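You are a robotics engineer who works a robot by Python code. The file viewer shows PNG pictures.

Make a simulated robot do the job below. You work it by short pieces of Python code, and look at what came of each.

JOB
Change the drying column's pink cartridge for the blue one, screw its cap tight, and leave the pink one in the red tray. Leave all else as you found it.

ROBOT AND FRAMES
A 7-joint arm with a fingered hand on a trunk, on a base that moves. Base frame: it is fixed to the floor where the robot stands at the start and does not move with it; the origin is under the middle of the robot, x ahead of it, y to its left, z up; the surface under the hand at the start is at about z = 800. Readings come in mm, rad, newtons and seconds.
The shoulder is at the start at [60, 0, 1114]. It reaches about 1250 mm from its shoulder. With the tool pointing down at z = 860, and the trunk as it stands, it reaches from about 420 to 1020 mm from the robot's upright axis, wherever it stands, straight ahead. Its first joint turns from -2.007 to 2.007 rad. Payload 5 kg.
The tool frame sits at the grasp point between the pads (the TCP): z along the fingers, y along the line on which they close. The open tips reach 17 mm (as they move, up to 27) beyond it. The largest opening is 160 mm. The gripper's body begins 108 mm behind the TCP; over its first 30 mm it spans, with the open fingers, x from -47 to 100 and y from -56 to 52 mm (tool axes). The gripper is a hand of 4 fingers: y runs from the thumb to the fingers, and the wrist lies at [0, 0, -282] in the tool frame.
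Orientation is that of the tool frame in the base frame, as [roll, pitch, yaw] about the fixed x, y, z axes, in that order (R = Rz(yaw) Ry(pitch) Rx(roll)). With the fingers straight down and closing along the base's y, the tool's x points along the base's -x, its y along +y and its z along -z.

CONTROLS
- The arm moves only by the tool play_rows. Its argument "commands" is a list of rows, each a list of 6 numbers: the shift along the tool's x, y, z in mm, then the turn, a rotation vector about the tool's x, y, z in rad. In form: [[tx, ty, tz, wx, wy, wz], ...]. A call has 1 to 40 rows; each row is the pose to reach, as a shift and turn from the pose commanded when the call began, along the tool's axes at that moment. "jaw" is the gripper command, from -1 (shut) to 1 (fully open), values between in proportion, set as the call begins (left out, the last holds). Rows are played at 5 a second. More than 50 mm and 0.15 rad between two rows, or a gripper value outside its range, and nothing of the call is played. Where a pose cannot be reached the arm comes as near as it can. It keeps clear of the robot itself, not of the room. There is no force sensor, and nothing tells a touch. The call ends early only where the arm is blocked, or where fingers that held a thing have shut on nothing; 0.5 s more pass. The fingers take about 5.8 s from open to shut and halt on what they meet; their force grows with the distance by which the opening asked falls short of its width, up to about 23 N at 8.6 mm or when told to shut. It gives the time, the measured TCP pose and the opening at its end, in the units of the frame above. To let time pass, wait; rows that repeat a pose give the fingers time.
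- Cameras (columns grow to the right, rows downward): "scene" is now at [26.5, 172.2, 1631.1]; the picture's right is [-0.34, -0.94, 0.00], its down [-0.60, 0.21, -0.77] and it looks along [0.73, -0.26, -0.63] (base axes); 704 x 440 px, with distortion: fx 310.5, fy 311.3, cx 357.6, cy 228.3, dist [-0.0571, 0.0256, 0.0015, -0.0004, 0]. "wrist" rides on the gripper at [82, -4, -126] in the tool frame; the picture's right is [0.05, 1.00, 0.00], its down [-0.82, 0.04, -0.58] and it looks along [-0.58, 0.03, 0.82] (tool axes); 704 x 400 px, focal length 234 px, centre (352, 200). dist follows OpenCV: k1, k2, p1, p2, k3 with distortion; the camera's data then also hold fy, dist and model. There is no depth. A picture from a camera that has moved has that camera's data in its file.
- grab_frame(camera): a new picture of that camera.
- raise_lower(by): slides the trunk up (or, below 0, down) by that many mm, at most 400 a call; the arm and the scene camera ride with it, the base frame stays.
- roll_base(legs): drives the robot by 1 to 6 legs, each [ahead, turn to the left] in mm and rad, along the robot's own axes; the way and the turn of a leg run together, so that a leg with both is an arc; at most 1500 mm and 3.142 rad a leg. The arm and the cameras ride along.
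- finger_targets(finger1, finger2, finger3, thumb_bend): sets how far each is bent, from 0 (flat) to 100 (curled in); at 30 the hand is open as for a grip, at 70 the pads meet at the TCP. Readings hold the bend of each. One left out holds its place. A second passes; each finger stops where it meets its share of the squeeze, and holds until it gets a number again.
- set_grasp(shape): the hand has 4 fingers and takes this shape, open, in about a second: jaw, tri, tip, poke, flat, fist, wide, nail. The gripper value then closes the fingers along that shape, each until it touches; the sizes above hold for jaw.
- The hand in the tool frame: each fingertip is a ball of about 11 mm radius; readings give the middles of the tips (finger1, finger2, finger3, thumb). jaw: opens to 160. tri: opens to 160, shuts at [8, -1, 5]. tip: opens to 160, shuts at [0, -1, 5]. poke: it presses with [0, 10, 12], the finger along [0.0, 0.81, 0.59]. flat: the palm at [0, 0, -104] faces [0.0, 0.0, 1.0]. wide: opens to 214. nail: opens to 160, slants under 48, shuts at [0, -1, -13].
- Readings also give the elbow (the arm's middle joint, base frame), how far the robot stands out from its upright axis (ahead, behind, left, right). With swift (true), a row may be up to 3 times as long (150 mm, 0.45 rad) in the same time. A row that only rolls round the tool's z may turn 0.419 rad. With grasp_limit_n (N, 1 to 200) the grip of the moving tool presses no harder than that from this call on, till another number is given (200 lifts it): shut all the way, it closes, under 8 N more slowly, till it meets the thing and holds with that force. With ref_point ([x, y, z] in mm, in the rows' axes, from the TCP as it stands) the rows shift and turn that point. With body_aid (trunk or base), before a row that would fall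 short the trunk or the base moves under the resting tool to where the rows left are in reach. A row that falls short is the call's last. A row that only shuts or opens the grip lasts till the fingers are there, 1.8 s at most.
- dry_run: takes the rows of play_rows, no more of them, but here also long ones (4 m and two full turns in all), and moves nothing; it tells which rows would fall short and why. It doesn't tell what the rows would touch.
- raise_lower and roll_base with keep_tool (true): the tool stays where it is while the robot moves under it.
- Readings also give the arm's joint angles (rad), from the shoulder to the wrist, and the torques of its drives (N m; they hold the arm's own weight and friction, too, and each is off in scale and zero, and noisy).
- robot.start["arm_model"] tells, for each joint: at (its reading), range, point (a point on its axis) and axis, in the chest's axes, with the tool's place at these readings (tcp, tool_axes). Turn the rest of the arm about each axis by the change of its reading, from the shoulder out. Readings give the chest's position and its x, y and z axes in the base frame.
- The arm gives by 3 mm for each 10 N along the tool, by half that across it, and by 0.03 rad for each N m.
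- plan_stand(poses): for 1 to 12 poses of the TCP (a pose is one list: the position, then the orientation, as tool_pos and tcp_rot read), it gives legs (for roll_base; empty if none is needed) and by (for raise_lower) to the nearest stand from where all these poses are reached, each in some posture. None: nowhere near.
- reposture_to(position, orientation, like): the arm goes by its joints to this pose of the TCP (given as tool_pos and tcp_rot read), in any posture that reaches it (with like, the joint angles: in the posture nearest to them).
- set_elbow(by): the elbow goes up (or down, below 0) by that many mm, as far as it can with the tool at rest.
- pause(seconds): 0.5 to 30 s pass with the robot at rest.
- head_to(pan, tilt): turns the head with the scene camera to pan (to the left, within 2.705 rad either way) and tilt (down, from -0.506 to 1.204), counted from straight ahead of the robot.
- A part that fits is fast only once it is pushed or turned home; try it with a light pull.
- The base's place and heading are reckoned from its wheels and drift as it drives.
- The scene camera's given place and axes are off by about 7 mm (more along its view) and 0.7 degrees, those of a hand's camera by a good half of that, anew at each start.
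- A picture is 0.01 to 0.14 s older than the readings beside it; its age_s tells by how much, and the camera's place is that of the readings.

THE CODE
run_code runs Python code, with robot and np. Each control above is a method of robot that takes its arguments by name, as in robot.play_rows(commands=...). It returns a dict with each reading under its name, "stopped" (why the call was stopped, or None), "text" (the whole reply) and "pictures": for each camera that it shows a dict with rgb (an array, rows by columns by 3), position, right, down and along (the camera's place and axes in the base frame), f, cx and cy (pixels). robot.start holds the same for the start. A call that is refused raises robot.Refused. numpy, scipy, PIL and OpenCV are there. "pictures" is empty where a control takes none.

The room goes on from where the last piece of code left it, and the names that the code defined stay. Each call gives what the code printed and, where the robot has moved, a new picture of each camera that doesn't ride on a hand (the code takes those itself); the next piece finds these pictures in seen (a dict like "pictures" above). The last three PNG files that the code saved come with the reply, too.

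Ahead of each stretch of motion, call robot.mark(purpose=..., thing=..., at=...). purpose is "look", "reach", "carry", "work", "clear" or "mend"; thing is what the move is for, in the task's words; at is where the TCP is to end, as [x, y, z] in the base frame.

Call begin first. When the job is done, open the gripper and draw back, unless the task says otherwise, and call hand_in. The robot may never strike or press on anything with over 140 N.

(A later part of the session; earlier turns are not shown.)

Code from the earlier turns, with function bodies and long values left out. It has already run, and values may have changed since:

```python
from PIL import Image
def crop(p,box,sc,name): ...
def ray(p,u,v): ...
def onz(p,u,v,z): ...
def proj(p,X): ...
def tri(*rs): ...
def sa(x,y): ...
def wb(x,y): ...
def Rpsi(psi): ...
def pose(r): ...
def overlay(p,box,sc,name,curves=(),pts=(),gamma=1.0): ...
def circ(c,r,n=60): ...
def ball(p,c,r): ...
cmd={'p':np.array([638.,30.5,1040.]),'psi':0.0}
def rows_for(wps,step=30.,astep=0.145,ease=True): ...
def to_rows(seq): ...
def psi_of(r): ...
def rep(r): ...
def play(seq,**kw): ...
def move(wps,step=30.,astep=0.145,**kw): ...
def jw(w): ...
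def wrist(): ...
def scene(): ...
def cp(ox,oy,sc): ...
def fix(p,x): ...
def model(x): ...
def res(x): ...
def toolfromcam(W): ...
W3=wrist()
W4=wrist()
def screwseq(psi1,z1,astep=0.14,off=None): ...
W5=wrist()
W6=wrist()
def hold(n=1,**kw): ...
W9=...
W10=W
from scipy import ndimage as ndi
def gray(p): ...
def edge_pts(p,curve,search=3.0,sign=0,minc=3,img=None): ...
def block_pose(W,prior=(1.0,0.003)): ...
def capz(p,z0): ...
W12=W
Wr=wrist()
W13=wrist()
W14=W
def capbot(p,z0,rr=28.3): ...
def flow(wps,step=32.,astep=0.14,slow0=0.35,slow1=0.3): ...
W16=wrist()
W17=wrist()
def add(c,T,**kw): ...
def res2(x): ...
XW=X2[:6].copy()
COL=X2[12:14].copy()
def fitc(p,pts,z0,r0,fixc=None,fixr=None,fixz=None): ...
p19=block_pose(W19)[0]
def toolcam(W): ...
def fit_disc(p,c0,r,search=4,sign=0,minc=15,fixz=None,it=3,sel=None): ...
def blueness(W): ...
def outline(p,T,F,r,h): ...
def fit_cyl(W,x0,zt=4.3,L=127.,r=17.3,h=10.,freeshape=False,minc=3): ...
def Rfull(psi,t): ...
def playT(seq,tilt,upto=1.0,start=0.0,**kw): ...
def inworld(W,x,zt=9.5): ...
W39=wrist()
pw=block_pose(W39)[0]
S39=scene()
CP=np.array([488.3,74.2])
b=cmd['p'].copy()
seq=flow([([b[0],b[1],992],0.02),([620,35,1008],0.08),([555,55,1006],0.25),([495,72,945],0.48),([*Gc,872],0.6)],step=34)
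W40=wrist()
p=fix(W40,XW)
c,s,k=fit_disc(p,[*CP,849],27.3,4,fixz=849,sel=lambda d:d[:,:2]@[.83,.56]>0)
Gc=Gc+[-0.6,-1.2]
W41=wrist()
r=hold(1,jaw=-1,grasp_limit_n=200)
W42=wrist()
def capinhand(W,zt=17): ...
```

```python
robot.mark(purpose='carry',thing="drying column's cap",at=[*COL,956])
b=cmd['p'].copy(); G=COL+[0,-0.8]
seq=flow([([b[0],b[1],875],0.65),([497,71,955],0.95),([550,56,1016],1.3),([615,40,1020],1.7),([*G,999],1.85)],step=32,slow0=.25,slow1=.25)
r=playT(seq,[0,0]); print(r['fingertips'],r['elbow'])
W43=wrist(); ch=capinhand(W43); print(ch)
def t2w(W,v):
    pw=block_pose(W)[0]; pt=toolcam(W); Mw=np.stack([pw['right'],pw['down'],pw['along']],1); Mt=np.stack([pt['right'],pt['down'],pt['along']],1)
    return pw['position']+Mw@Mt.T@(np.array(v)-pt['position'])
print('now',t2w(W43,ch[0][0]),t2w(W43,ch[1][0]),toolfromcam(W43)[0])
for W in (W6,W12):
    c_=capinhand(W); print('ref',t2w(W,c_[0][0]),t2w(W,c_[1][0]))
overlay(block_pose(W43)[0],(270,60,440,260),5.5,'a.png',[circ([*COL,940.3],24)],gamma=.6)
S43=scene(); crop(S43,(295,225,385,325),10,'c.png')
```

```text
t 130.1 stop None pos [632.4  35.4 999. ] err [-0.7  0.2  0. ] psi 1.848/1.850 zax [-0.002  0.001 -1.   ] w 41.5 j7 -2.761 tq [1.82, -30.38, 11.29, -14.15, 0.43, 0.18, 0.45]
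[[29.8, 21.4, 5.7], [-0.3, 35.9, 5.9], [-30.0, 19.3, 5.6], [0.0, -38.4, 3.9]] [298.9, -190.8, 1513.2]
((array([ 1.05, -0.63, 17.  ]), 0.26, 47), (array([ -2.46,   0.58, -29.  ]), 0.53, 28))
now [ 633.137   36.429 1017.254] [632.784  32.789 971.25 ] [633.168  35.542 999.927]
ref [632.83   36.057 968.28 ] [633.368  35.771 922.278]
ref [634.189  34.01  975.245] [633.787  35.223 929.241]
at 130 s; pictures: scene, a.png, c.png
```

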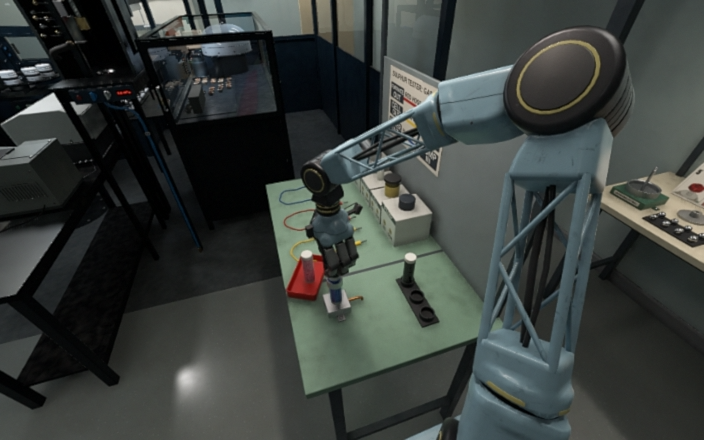

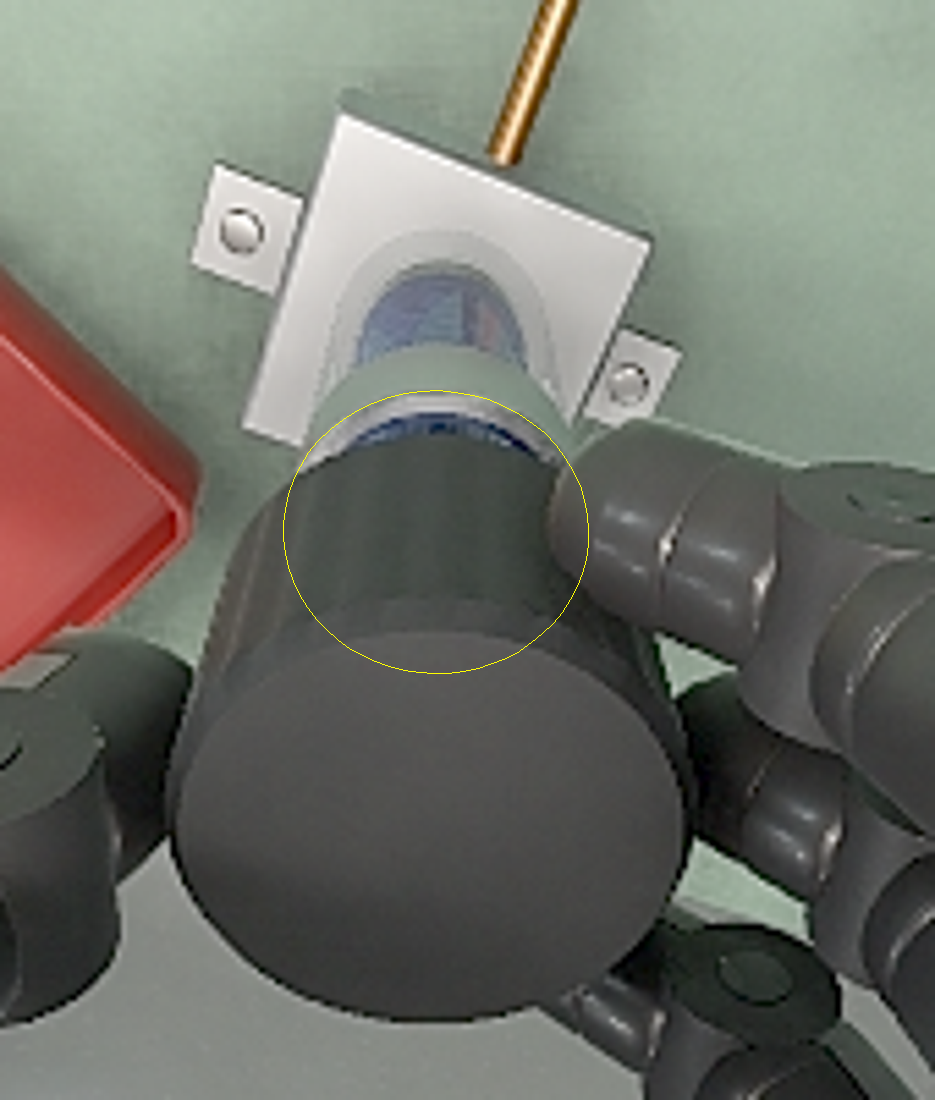

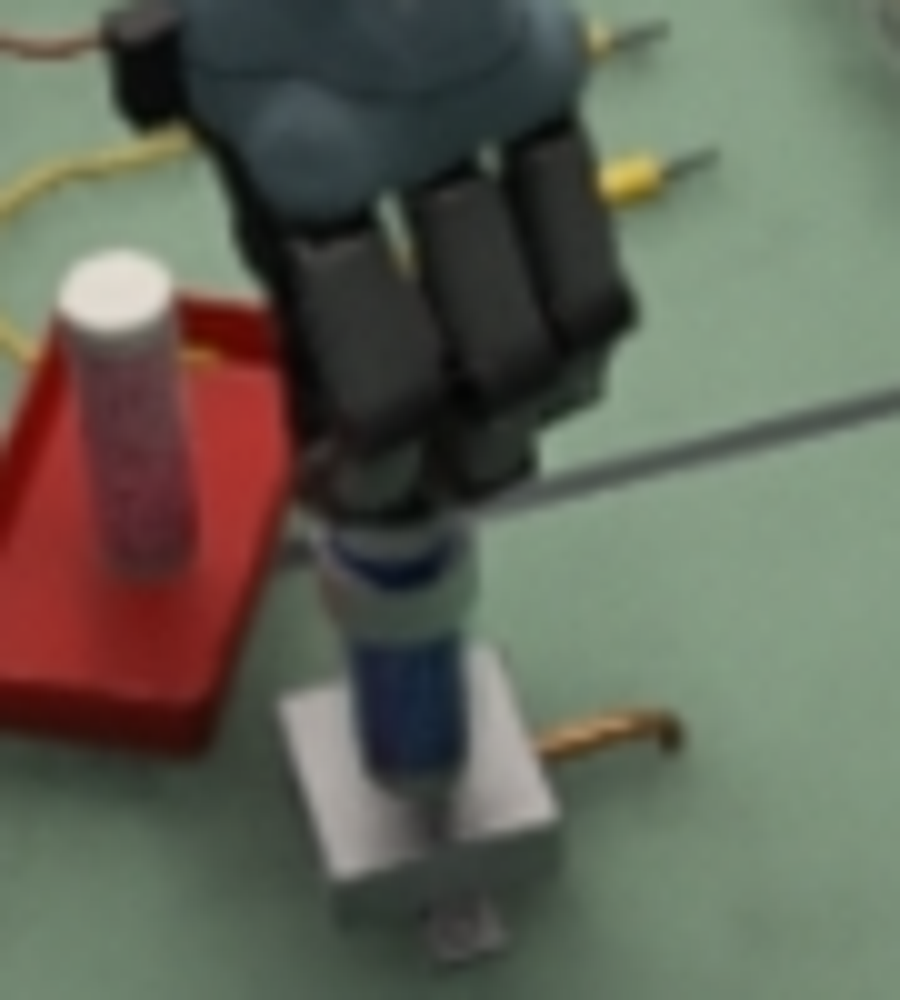

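```python
G=G+[0.2,0.3]
r=playT([np.r_[G,z,1.85] for z in (994,986,978,972,968,964,960)],[0,0])
W44=wrist(); print(toolfromcam(W44)[0],capinhand(W44),capz(block_pose(W44)[0],977))
if not r['stopped'] and r['tool_pos'][2]<962.5:
    r=playT([np.r_[G,z,1.85] for z in (957.5,955.5,953.5)],[0,0])
    W45=wrist(); print(toolfromcam(W45)[0],capinhand(W45),capz(block_pose(W45)[0],973))
    overlay(W45,(200,60,520,300),4,'a.png',gamma=.55)
for n,W,z in (('W3',W3,966),('W4',W4,966),('W5',W5,966),('W6',W6,968),('W9',W9,969),('W10',W10,971),('W12',W12,973),('Wr',Wr,973),('W13',W13,973)): print(n,capz(block_pose(W)[0],z))
```

```text
t 131.9 stop None pos [632.8  37.5 959.5] err [-0.5  2.  -0.5] psi 1.848/1.850 zax [ 0.001 -0.001 -1.   ] w 41.5 j7 -2.71 tq [0.04, -31.02, 10.55, -14.0, 0.27, -0.63, 0.32]
[632.452  35.973 959.545] ((array([ 1.04, -0.55, 17.  ]), 0.27, 47), (array([ -0.33,  -1.33, -29.  ]), 0.14, 28)) (np.float64(978.9916260629298), np.int64(25))
t 132.8 stop None pos [633.1  36.1 953.8] err [-0.2  0.6  0.3] psi 1.848/1.850 zax [ 0.     0.001 -1.   ] w 41.5 j7 -2.707 tq [0.44, -30.45, 9.99, -13.15, -0.29, -0.04, 0.37]
[632.257  35.658 953.471] ((array([ 1.33, -0.45, 17.  ]), 0.24, 47), (array([ -0.01,  -1.03, -29.  ]), 0.15, 28)) (np.float64(972.179914832211), np.int64(27))
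W3 (np.float64(965.9603964119734), np.int64(29))
W4 (np.float64(965.9812255113183), np.int64(28))
W5 (np.float64(966.9812574181043), np.int64(28))
W6 (np.float64(968.157700618609), np.int64(28))
W9 (np.float64(968.7423577976508), np.int64(27))
W10 (np.float64(970.5167132473026), np.int64(27))
W12 (np.float64(972.6879492928334), np.int64(26))
Wr (np.float64(972.1527823375515), np.int64(29))
W13 (np.float64(972.5151923685391), np.int64(26))
at 133 s; pictures: scene, a.png
```

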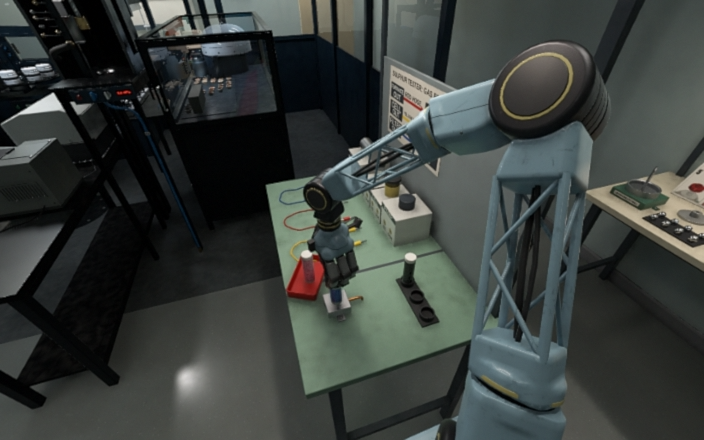

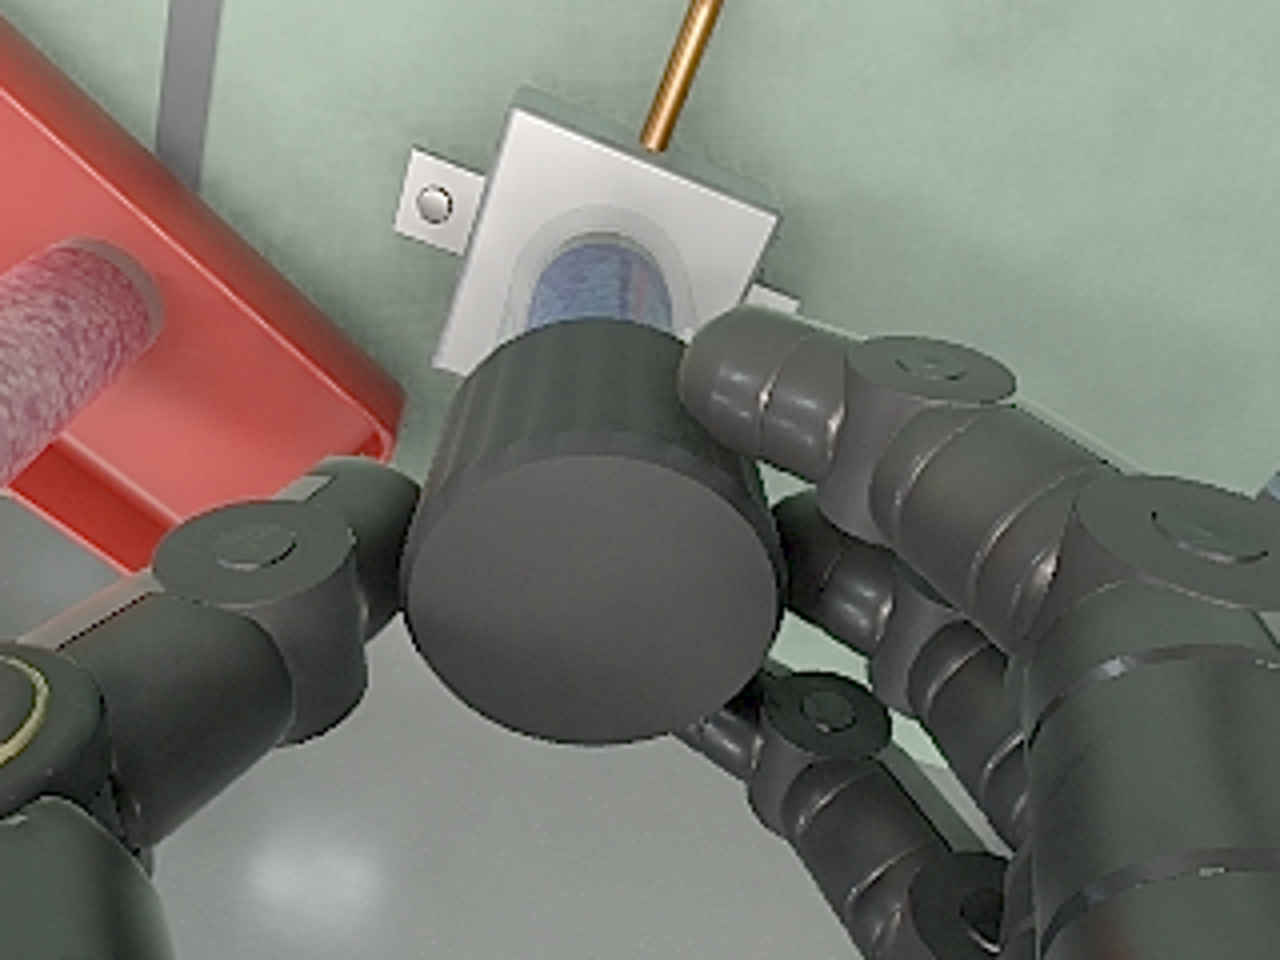

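```python
robot.mark(purpose='work',thing="drying column's cap",at=[*COL,948])
GS=np.array([633.5,35.5])
def scr(psi1,z1,astep=0.145,z0=None):
    n=int(np.ceil(abs(psi1-cmd['psi'])/astep)); z0=cmd['p'][2] if z0 is None else z0
    return [np.r_[GS,z0+(z1-z0)*k/n,cmd['psi']+(psi1-cmd['psi'])*k/n] for k in range(1,n+1)]
r=play([np.r_[GS,952,1.85]]+scr(-1.3,950.6,z0=951.8))
W46=wrist(); print(toolfromcam(W46)[0],capz(block_pose(W46)[0],971),capinhand(W46)[0],r['fingertips'])
if not r['stopped'] and abs(r['joint torques'][6]-0.4)<0.45:
    r=play(scr(-4.45,949.4))
    W47=wrist(); print(toolfromcam(W47)[0],capz(block_pose(W47)[0],970),capinhand(W47)[0],r['fingertips'])
    overlay(W47,(200,60,520,300),4,'a.png',gamma=.55)
```

```text
t 137.9 stop None pos [632.3  35.8 952.6] err [-1.2  0.3  2. ] psi -1.301/-1.300 zax [ 0.002  0.001 -1.   ] w 41.6 j7 -0.049 tq [-1.25, -29.94, 3.97, -15.91, 0.67, -0.85, 0.31]
[632.464  37.551 952.129] (np.float64(970.8674120264556), np.int64(27)) (array([ 1.49, -0.62, 17.  ]), 0.24, 43) [[29.8, 21.4, 5.7], [-0.3, 35.9, 5.9], [-30.0, 19.3, 5.6], [0.0, -38.4, 3.9]]
t 142.6 stop None pos [632.5  37.  950. ] err [-1.   1.5  0.6] psi -4.449/-4.450 zax [-0.003  0.001 -1.   ] w 41.4 j7 2.684 tq [-0.1, -29.78, -2.33, -16.52, 0.68, -1.74, 0.44]
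[632.643  36.223 950.213] (np.float64(970.2079743108353), np.int64(27)) (array([ 1.77, -0.37, 17.  ]), 0.25, 47) [[29.8, 21.4, 5.7], [-0.3, 35.9, 5.9], [-30.2, 19.6, 6.7], [0.0, -38.4, 3.9]]
at 143 s; pictures: scene, a.png
```

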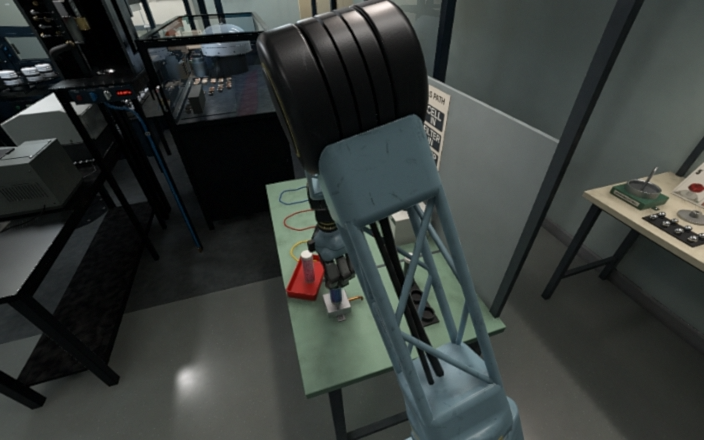

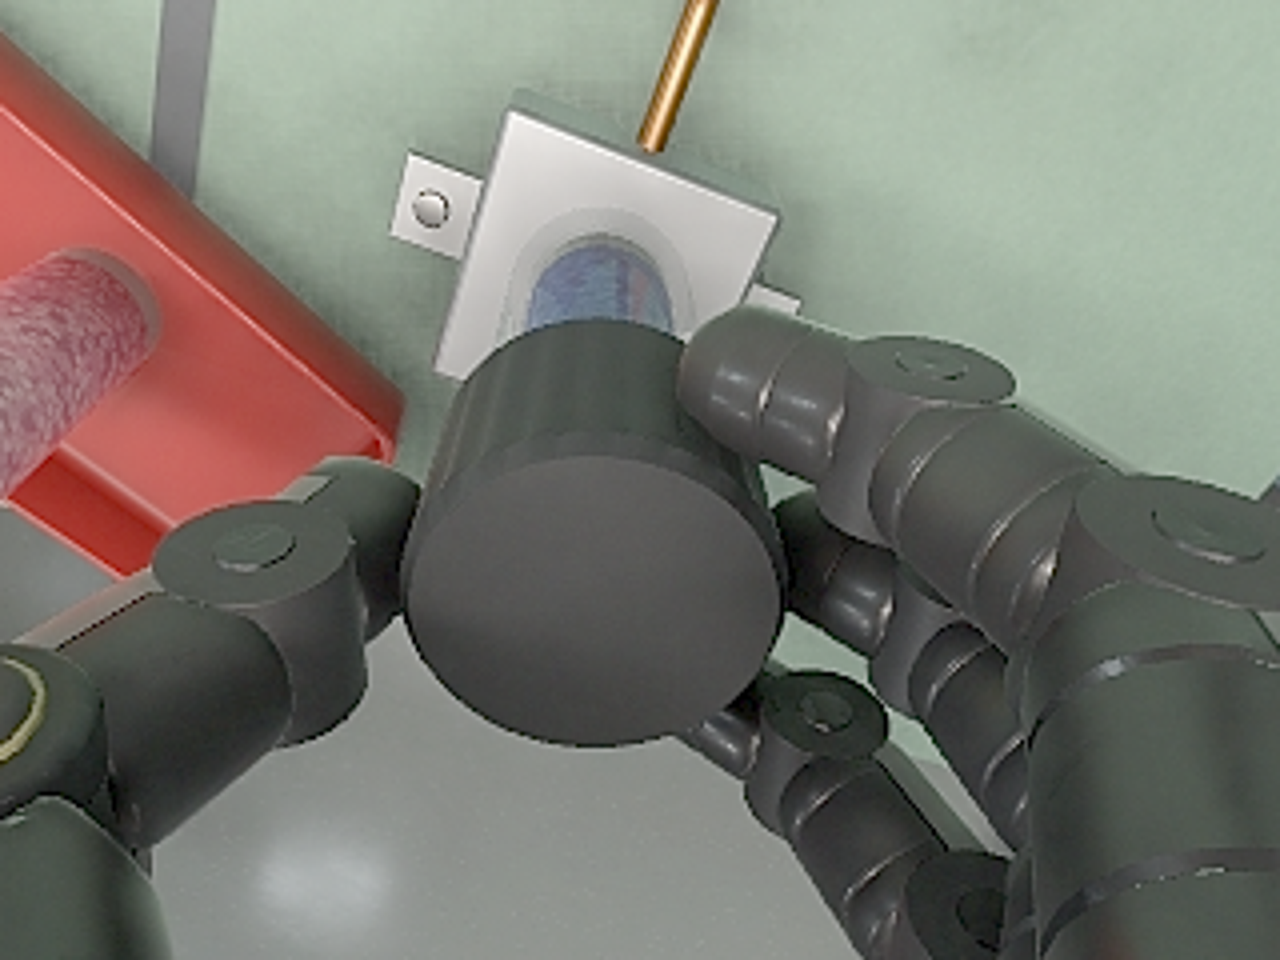

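```python
def regrip(z,psi=1.85):
    r=play([np.r_[GS,z,cmd['psi']]]*4,jaw=jw(70))
    assert not r['stopped'] and r['grip_width']>62
    W=wrist(); print('released cap top',capz(block_pose(W)[0],z+18))
    r=move([(cmd['p'],psi)],astep=0.36); assert not r['stopped']
    W=wrist(); print('before grip',capz(block_pose(W)[0],z+18),capinhand(W))
    r=hold(1,jaw=-1); print(r['fingertips']); return r
regrip(950.5)
r=play(scr(-1.3,948.6,z0=950))
W48=wrist(); print(capz(block_pose(W48)[0],969))
if not r['stopped'] and abs(r['joint torques'][6]-0.4)<0.45:
    r=play(scr(-4.45,947.4))
    W49=wrist(); print(toolfromcam(W49)[0],capz(block_pose(W49)[0],968),r['fingertips'])
    overlay(W49,(200,60,520,300),4,'a.png',gamma=.55)
```

```text
t 143.8 stop None pos [633.   36.8 950.2] err [-0.5  1.3 -0.3] psi -4.449/-4.450 zax [-0.002 -0.    -1.   ] w 70.1 j7 2.686 tq [0.29, -31.31, -2.65, -13.64, 0.34, -0.11, 0.4]
released cap top (np.float64(970.0780182463961), np.int64(29))
t 147.9 stop None pos [634.3  35.4 950.1] err [ 0.8 -0.1 -0.4] psi 1.858/1.850 zax [ 0.001 -0.004 -1.   ] w 71.1 j7 -2.709 tq [0.67, -31.13, 11.49, -12.68, 0.37, -0.07, 0.43]
before grip (np.float64(969.8478742763931), np.int64(29)) ((array([ 3.42,  0.59, 17.  ]), 0.26, 55), (array([  1.31,  -0.04, -29.  ]), 0.15, 28))
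t 150.6 stop None pos [634.   35.1 949.6] err [ 0.5 -0.4 -0.9] psi 1.850/1.850 zax [-0.001 -0.003 -1.   ] w 42.0 j7 -2.704 tq [0.66, -31.08, 12.4, -13.52, 0.43, -0.41, 0.23]
[[30.2, 20.6, 6.1], [0.4, 37.8, 6.0], [-29.9, 21.3, 6.2], [0.2, -38.0, 4.0]]
t 155.4 stop None pos [632.4  37.2 950.4] err [-1.1  1.7  1.8] psi -1.300/-1.300 zax [-0.001  0.003 -1.   ] w 42.0 j7 -0.052 tq [0.44, -32.68, 3.01, -16.36, 0.25, -1.14, 0.27]
(np.float64(968.5465203773003), np.int64(28))
t 160.1 stop None pos [633.4  36.1 948.8] err [-0.1  0.6  1.4] psi -4.456/-4.450 zax [-0.001 -0.    -1.   ] w 41.8 j7 2.691 tq [-1.57, -31.52, -0.43, -14.67, 1.0, -0.19, 0.24]
[633.32   35.29  948.343] (np.float64(968.382955947441), np.int64(27)) [[30.2, 20.6, 6.1], [0.4, 37.8, 6.0], [-29.8, 22.1, 7.1], [0.2, -38.0, 4.0]]
at 160 s; pictures: scene, a.png
```

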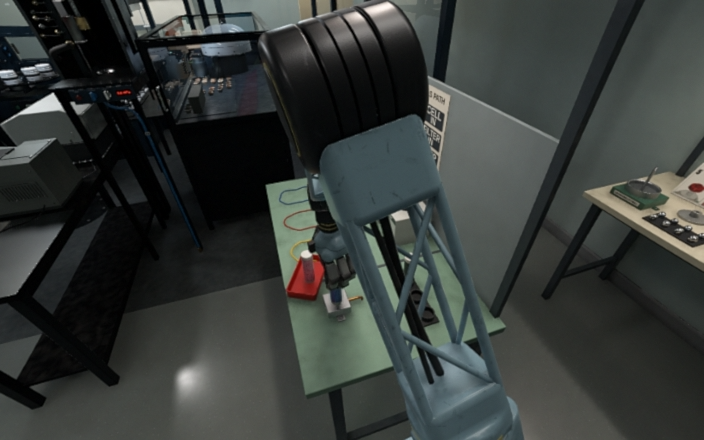

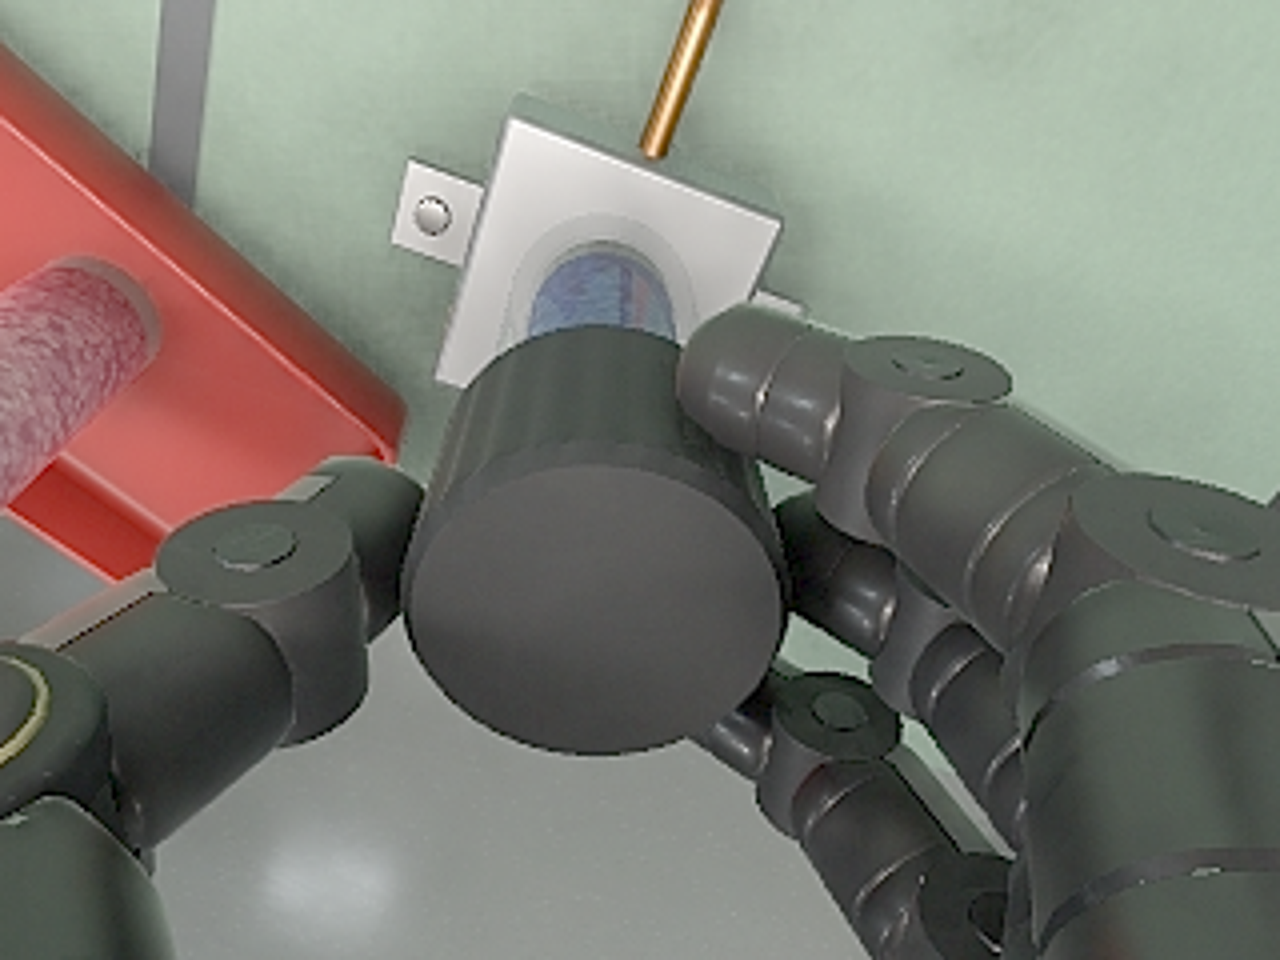

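```python
regrip(949,psi=2.1)
r=play(scr(-3.2,946.4,z0=948.6))
W50=wrist(); print(capz(block_pose(W50)[0],967))
for s in (-3.9,-4.3,-4.7,-5.1):
    if r['stopped'] or r['joint torques'][6]>0.85 or psi_of(r)-cmd['psi']>0.012: break
    r=play(scr(s,946.4+2.2*(s+3.2)/6.28,astep=0.135))
    W50=wrist(); print(capz(block_pose(W50)[0],966),r['fingertips'],r.get("joints allow a turn about the tool's z of"))
overlay(W50,(200,60,520,300),4,'a.png',gamma=.55)
```

```text
t 161.3 stop None pos [632.3  35.5 949.8] err [-1.2  0.   0.8] psi -4.451/-4.450 zax [ 0.001  0.    -1.   ] w 70.3 j7 2.688 tq [0.21, -32.84, -2.91, -14.8, 0.19, -0.21, 0.26]
released cap top (np.float64(967.8957352617929), np.int64(29))
t 165.6 stop None pos [633.8  35.6 949.4] err [0.3 0.1 0.4] psi 2.107/2.100 zax [ 0.003 -0.003 -1.   ] w 70.4 j7 -2.923 tq [0.6, -31.6, 11.89, -14.51, 0.23, -0.16, 0.3]
before grip (np.float64(968.179614370098), np.int64(29)) ((array([ 3.55,  0.72, 17.  ]), 0.25, 56), (array([  1.8 ,   0.22, -29.  ]), 0.14, 28))
t 168.2 stop None pos [633.8  35.5 948.9] err [ 0.3  0.  -0.1] psi 2.100/2.100 zax [ 0.001 -0.003 -1.   ] w 42.0 j7 -2.918 tq [1.06, -31.23, 11.98, -13.16, 0.34, 0.14, 0.55]
[[28.7, 21.9, 6.0], [-0.1, 38.0, 6.5], [-29.7, 23.5, 6.2], [0.7, -37.4, 3.6]]
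t 176.1 stop None pos [634.3  37.2 946.5] err [0.8 1.7 0.1] psi -3.207/-3.200 zax [ 0.     0.003 -1.   ] w 41.9 j7 1.595 tq [1.93, -31.45, -1.34, -13.65, -0.03, -0.53, 0.34]
(np.float64(967.09984511748), np.int64(26))
t 177.6 stop None pos [634.6  36.7 946.2] err [1.1 1.2 0. ] psi -3.895/-3.900 zax [ 0.001 -0.    -1.   ] w 41.9 j7 2.208 tq [0.37, -30.61, -1.22, -13.89, 0.39, -0.21, 0.58]
(np.float64(966.4010384648159), np.int64(27)) [[30.7, 19.3, 6.0], [-0.1, 38.0, 6.5], [-30.2, 21.9, 5.7], [-0.7, -37.9, 3.6]] [1.571, -6.283]
t 178.5 stop None pos [633.8  35.6 947.6] err [0.3 0.1 1.6] psi -4.291/-4.300 zax [-0.001 -0.002 -1.   ] w 41.0 j7 2.539 tq [0.89, -31.86, -2.33, -13.81, 0.9, 0.08, 0.89]
(np.float64(966.1389561042499), np.int64(28)) [[31.1, 18.1, 6.5], [-0.1, 38.0, 6.5], [-30.2, 22.0, 6.1], [-0.3, -37.3, 4.5]] [1.222, -6.283]
at 179 s; pictures: scene, a.png
```

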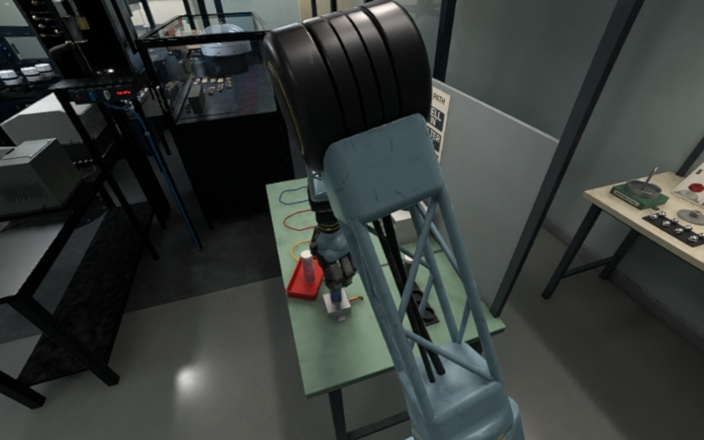

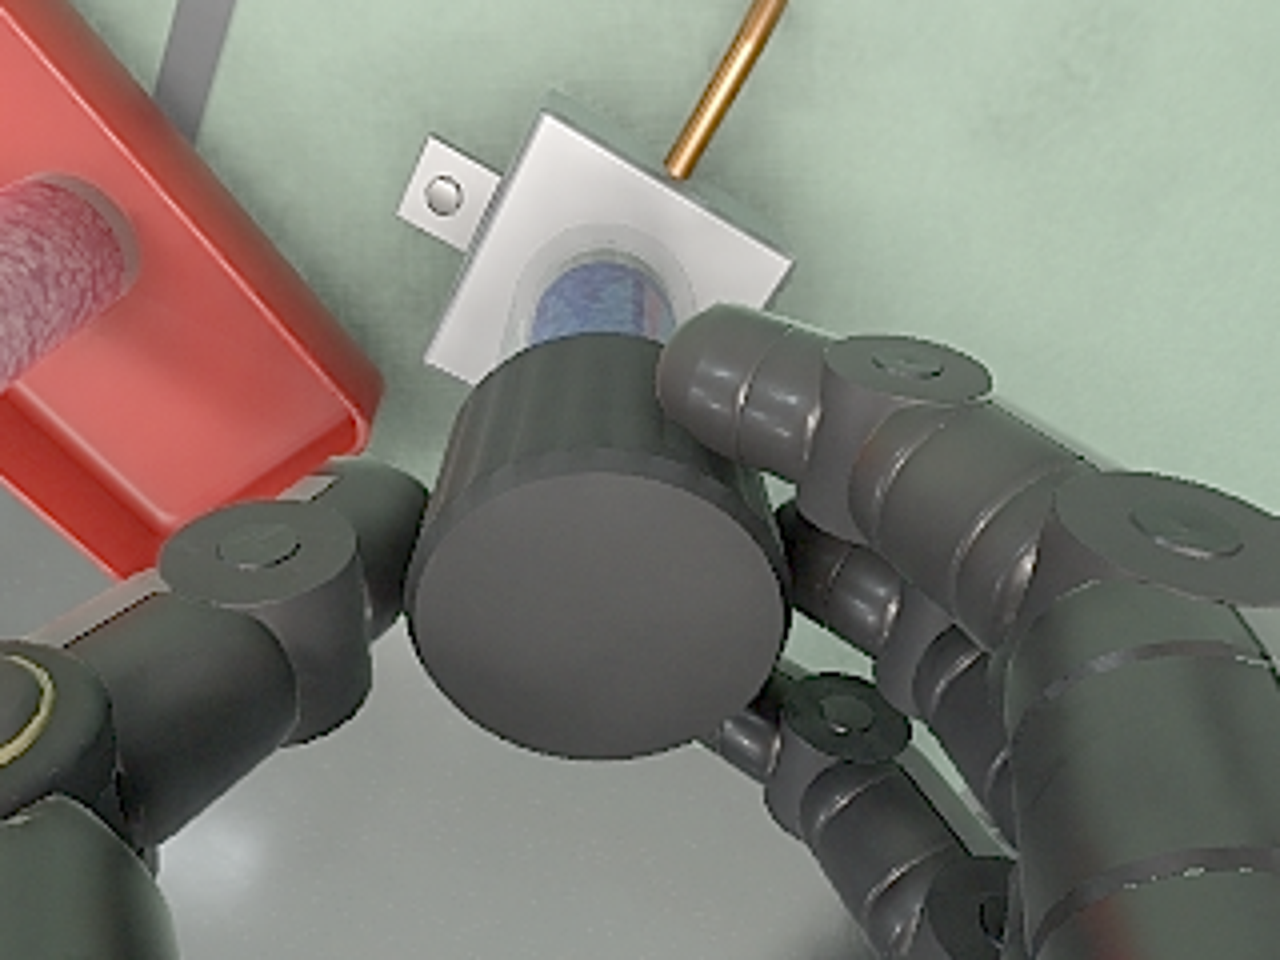

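```python
def knurl(W):
    p=toolcam(W); b=fit_disc(p,[0.5,-.5,-26],28.0,4,fixz=-26,minc=8,sel=lambda d:(d[:,0]<-12)&(d[:,1]<8))[0]
    th=np.radians(np.arange(-15,62,.5)); g=gray(W); prof=0
    for z in np.arange(-18,13,1.):
        uv=proj(p,np.stack([b[0]-28*np.cos(th),b[1]-28*np.sin(th),z+0*th],1)); prof=prof+ndi.map_coordinates(g,[uv[:,1],uv[:,0]],order=1)
    prof=np.log(prof); return prof-ndi.gaussian_filter1d(prof,14,mode='nearest')
def strip(Ws,name):
    A=np.array([knurl(W) for W in Ws]); A=np.clip(128+A/A.std(1,keepdims=True)*55,0,255).astype(np.uint8)
    Image.fromarray(np.repeat(np.repeat(A,70,0),6,1)).save(name)
r=play(scr(-4.55,946,astep=0.085)); print(r['fingertips'])
W51=wrist(); print(capz(block_pose(W51)[0],966))
strip([W50,W51],'b.png')
overlay(W51,(200,60,520,300),4,'a.png',gamma=.55)
```

```text
t 179.6 stop None pos [634.3  34.  946. ] err [ 0.8 -1.5  0. ] psi -4.525/-4.550 zax [-0.    -0.001 -1.   ] w 40.8 j7 2.731 tq [-6.49, -31.99, 2.59, -11.12, 2.78, 2.35, 1.24]
[[29.5, 12.8, 4.6], [0.5, 37.4, 6.1], [-30.1, 26.1, 7.3], [-0.3, -37.3, 4.5]]
(np.float64(966.0021227885971), np.int64(29))
at 180 s; pictures: scene, b.png, a.png
```

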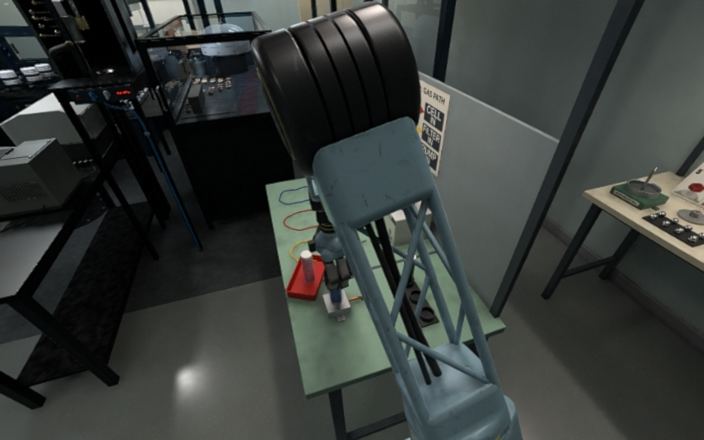

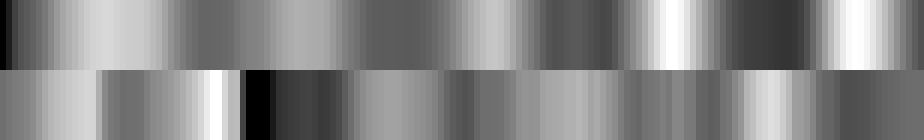

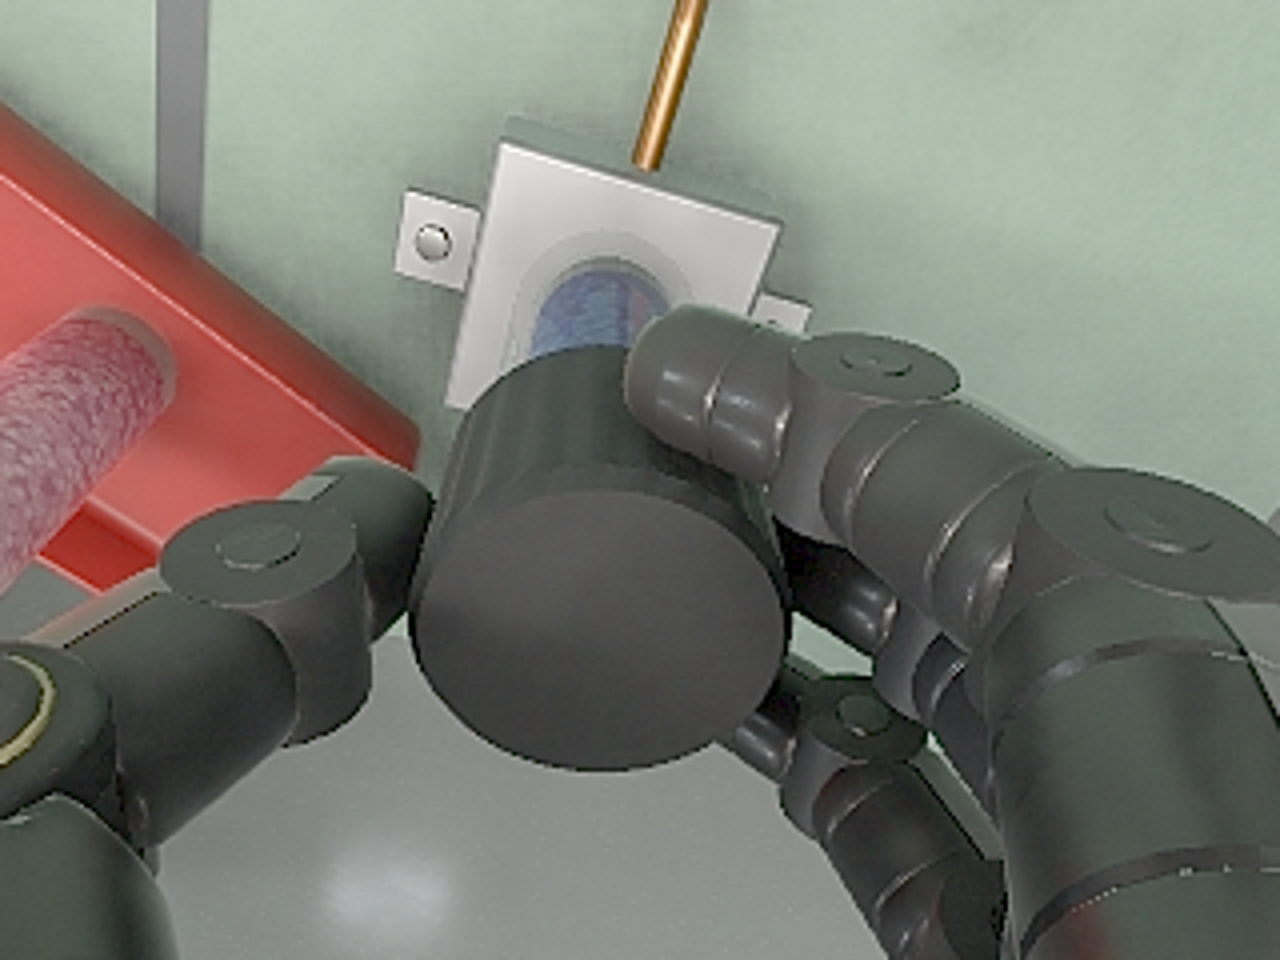

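```python
r=play(scr(-4.67,946,astep=0.06)); print(r['fingertips'])
W52=wrist(); print(capz(block_pose(W52)[0],966))
def knurlw(W):
    p=block_pose(W)[0]; th=np.radians(np.arange(-62,-2,.5)); g=gray(W); prof=0
    for z in np.arange(926,958,1.):
        uv=proj(p,np.stack([COL[0]+28*np.cos(th),COL[1]+28*np.sin(th),z+0*th],1)); prof=prof+ndi.map_coordinates(g,[uv[:,1],uv[:,0]],order=1)
    prof=np.log(prof); return prof-ndi.gaussian_filter1d(prof,14,mode='nearest')
A=np.array([knurlw(W) for W in (W3,W50,W51,W52)]); A=np.clip(128+A/0.05*60,0,255).astype(np.uint8)
Image.fromarray(np.repeat(np.repeat(A,70,0),8,1)).save('b.png')
overlay(W52,(200,60,520,300),4,'a.png',gamma=.55)
```

```text
t 180.4 stop None pos [634.6  32.9 945.5] err [ 1.1 -2.6 -0.5] psi -4.642/-4.670 zax [-0.003  0.002 -1.   ] w 40.1 j7 2.829 tq [-6.95, -32.22, 3.48, -12.0, 3.02, 2.21, 1.14]
[[30.2, 10.9, 4.8], [0.4, 38.4, 5.5], [-30.6, 26.8, 6.5], [-0.5, -36.1, 3.6]]
(np.float64(965.444673082829), np.int64(29))
at 180 s; pictures: scene, b.png, a.png
```

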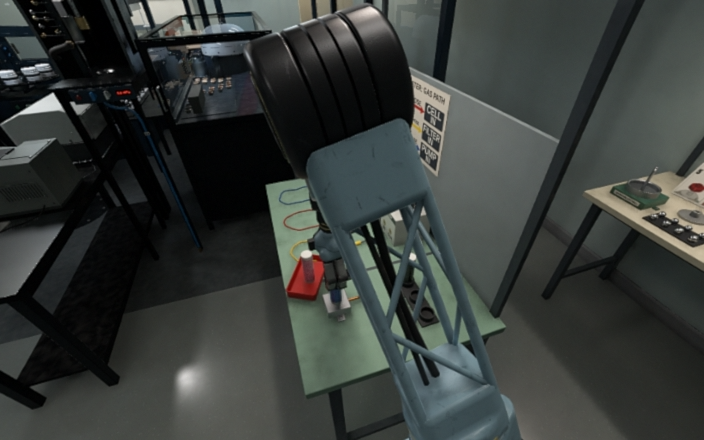

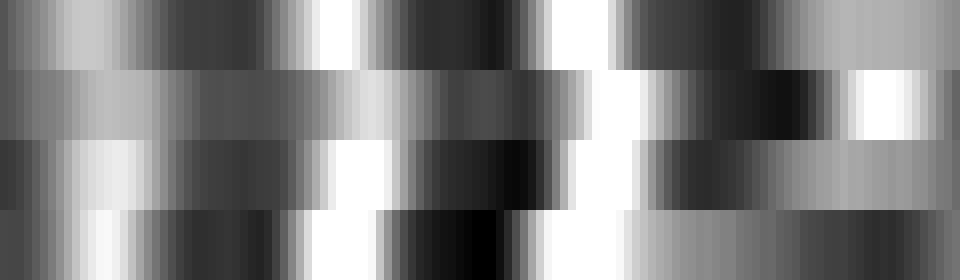

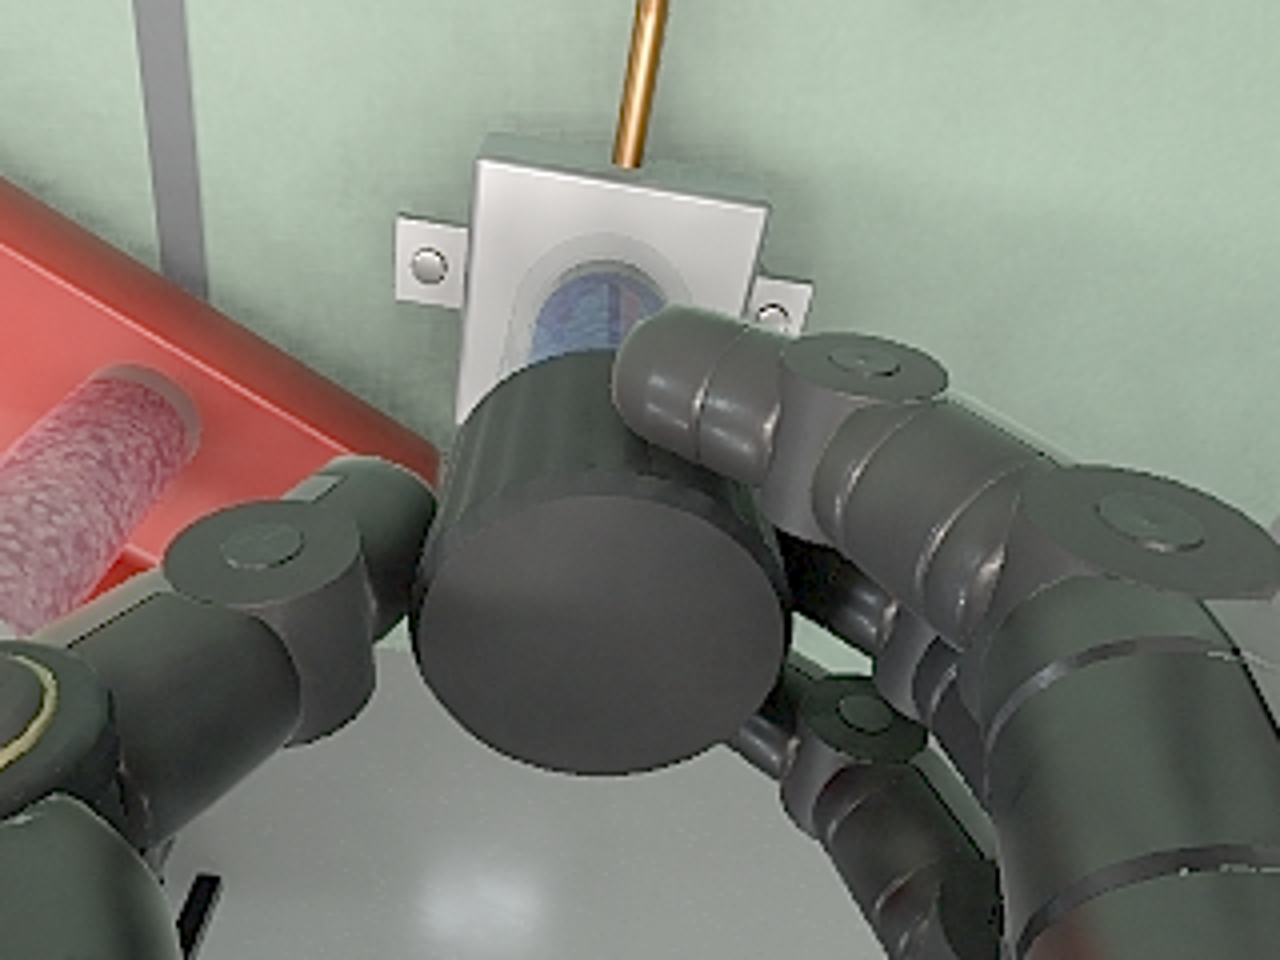

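```python
robot.mark(purpose='clear',thing="drying column's cap",at=[600,35,1085])
r=hold(5,jaw=jw(80)); print(r['fingertips'])
assert not r['stopped'] and r['grip_width']>66
W53=wrist(); print('cap top, let go',capz(block_pose(W53)[0],966))
r=play(flow([([*GS,1000],-4.6),([625,35,1050],-4.15),([600,35,1085],-3.6)],step=32),jaw=1)
W54=wrist(); S54=scene()
crop(W54,(0,0,704,400),2,'a.png'); crop(S54,(260,220,480,400),6,'b.png')
```

```text
t 182.7 stop None pos [634.1  36.1 945.8] err [ 0.6  0.6 -0.2] psi -4.669/-4.670 zax [-0.004  0.002 -1.   ] w 80.8 j7 2.859 tq [0.51, -31.68, -2.31, -15.35, 0.21, 0.05, 0.36]
[[29.8, 50.7, 5.9], [0.3, 51.2, 7.1], [-29.9, 50.0, 5.9], [-0.2, -53.1, 3.7]]
cap top, let go (np.float64(965.4356685746717), np.int64(29))
t 185.2 stop None pos [ 600.1   36.2 1085.2] err [0.1 1.2 0.2] psi -3.600/-3.600 zax [ 0.007  0.002 -1.   ] w 158.8 j7 1.997 tq [1.77, -24.98, -0.82, -16.34, 0.08, 0.0, 0.46]
at 185 s; pictures: scene, a.png, b.png
```

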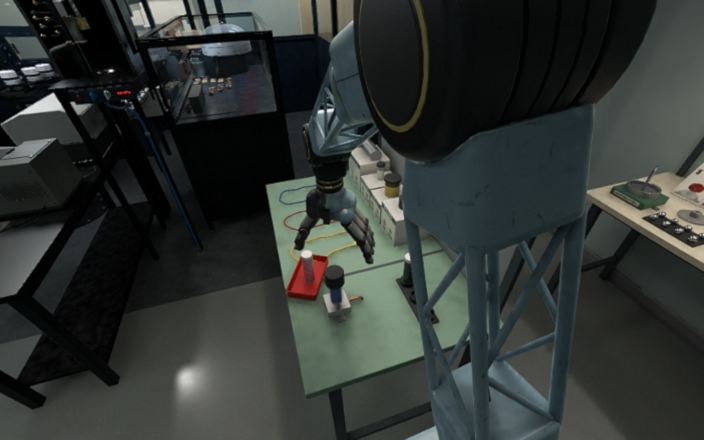

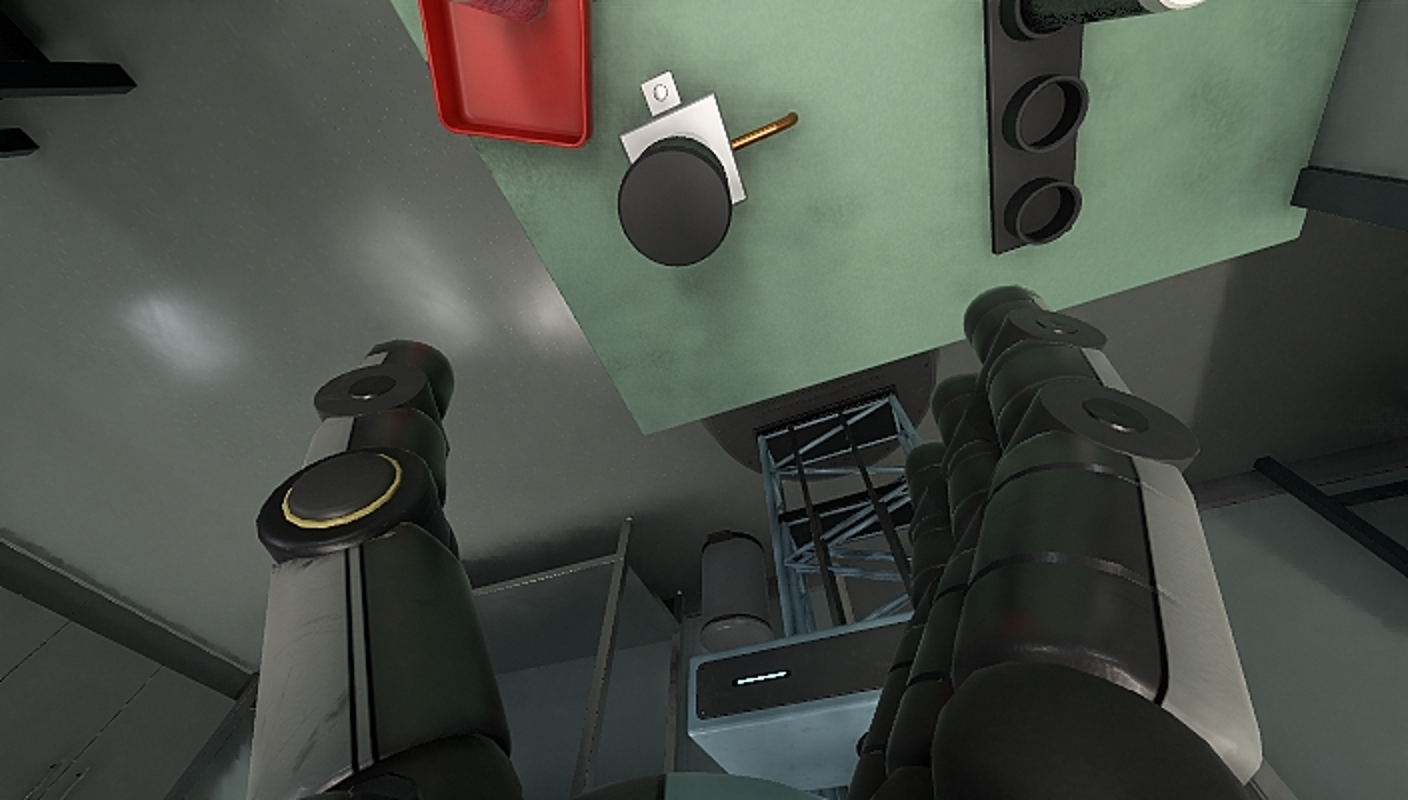

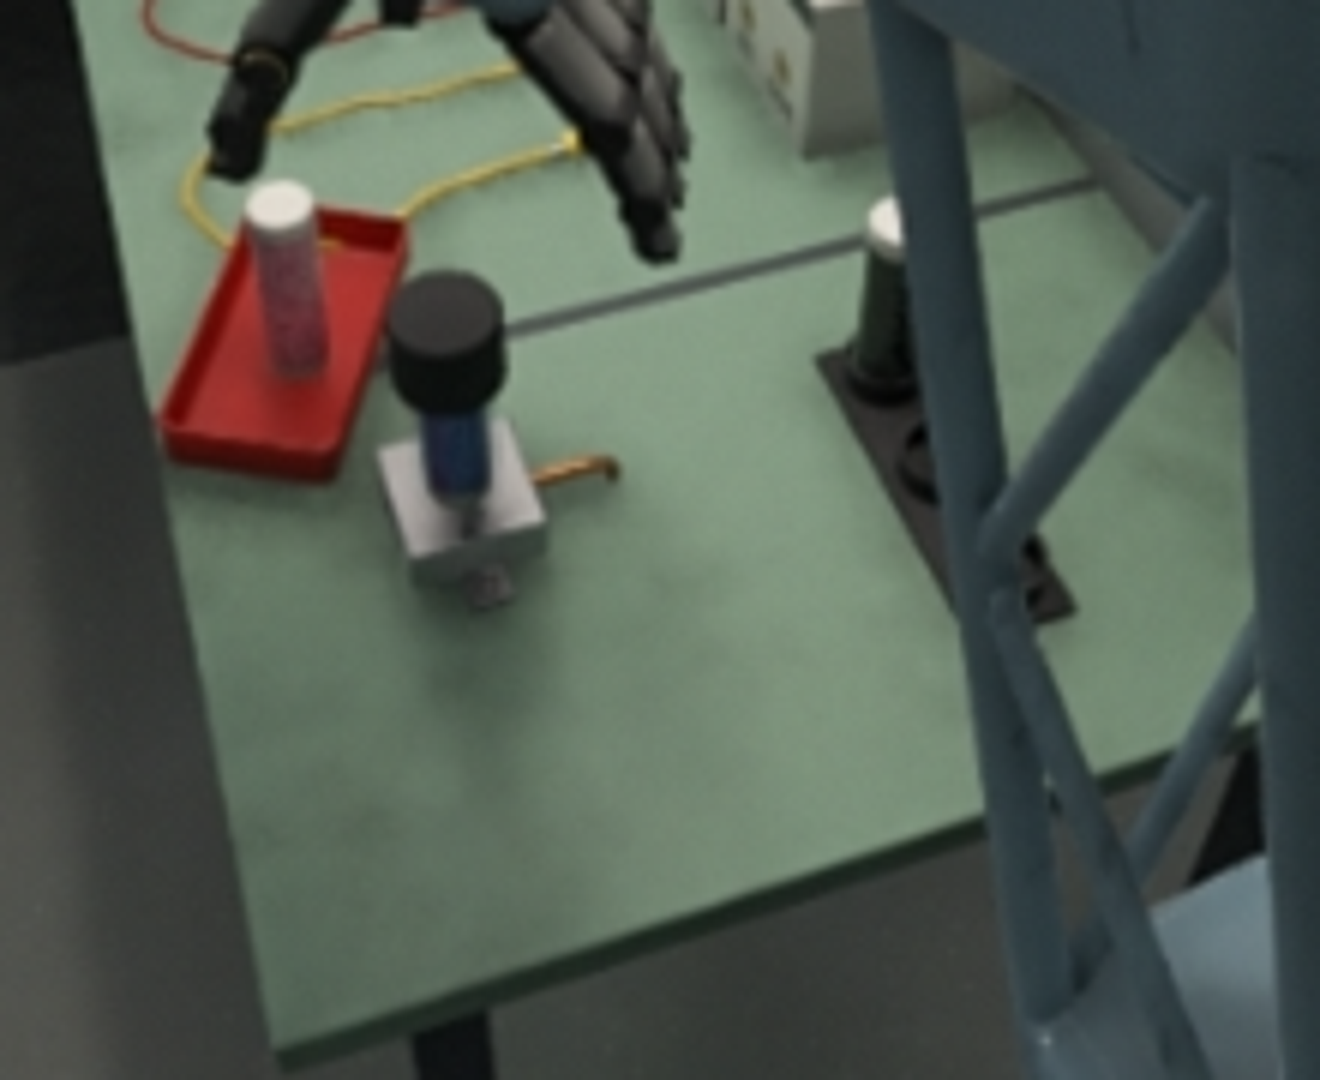

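Request:
hand_in()

```text
Handed in.
```

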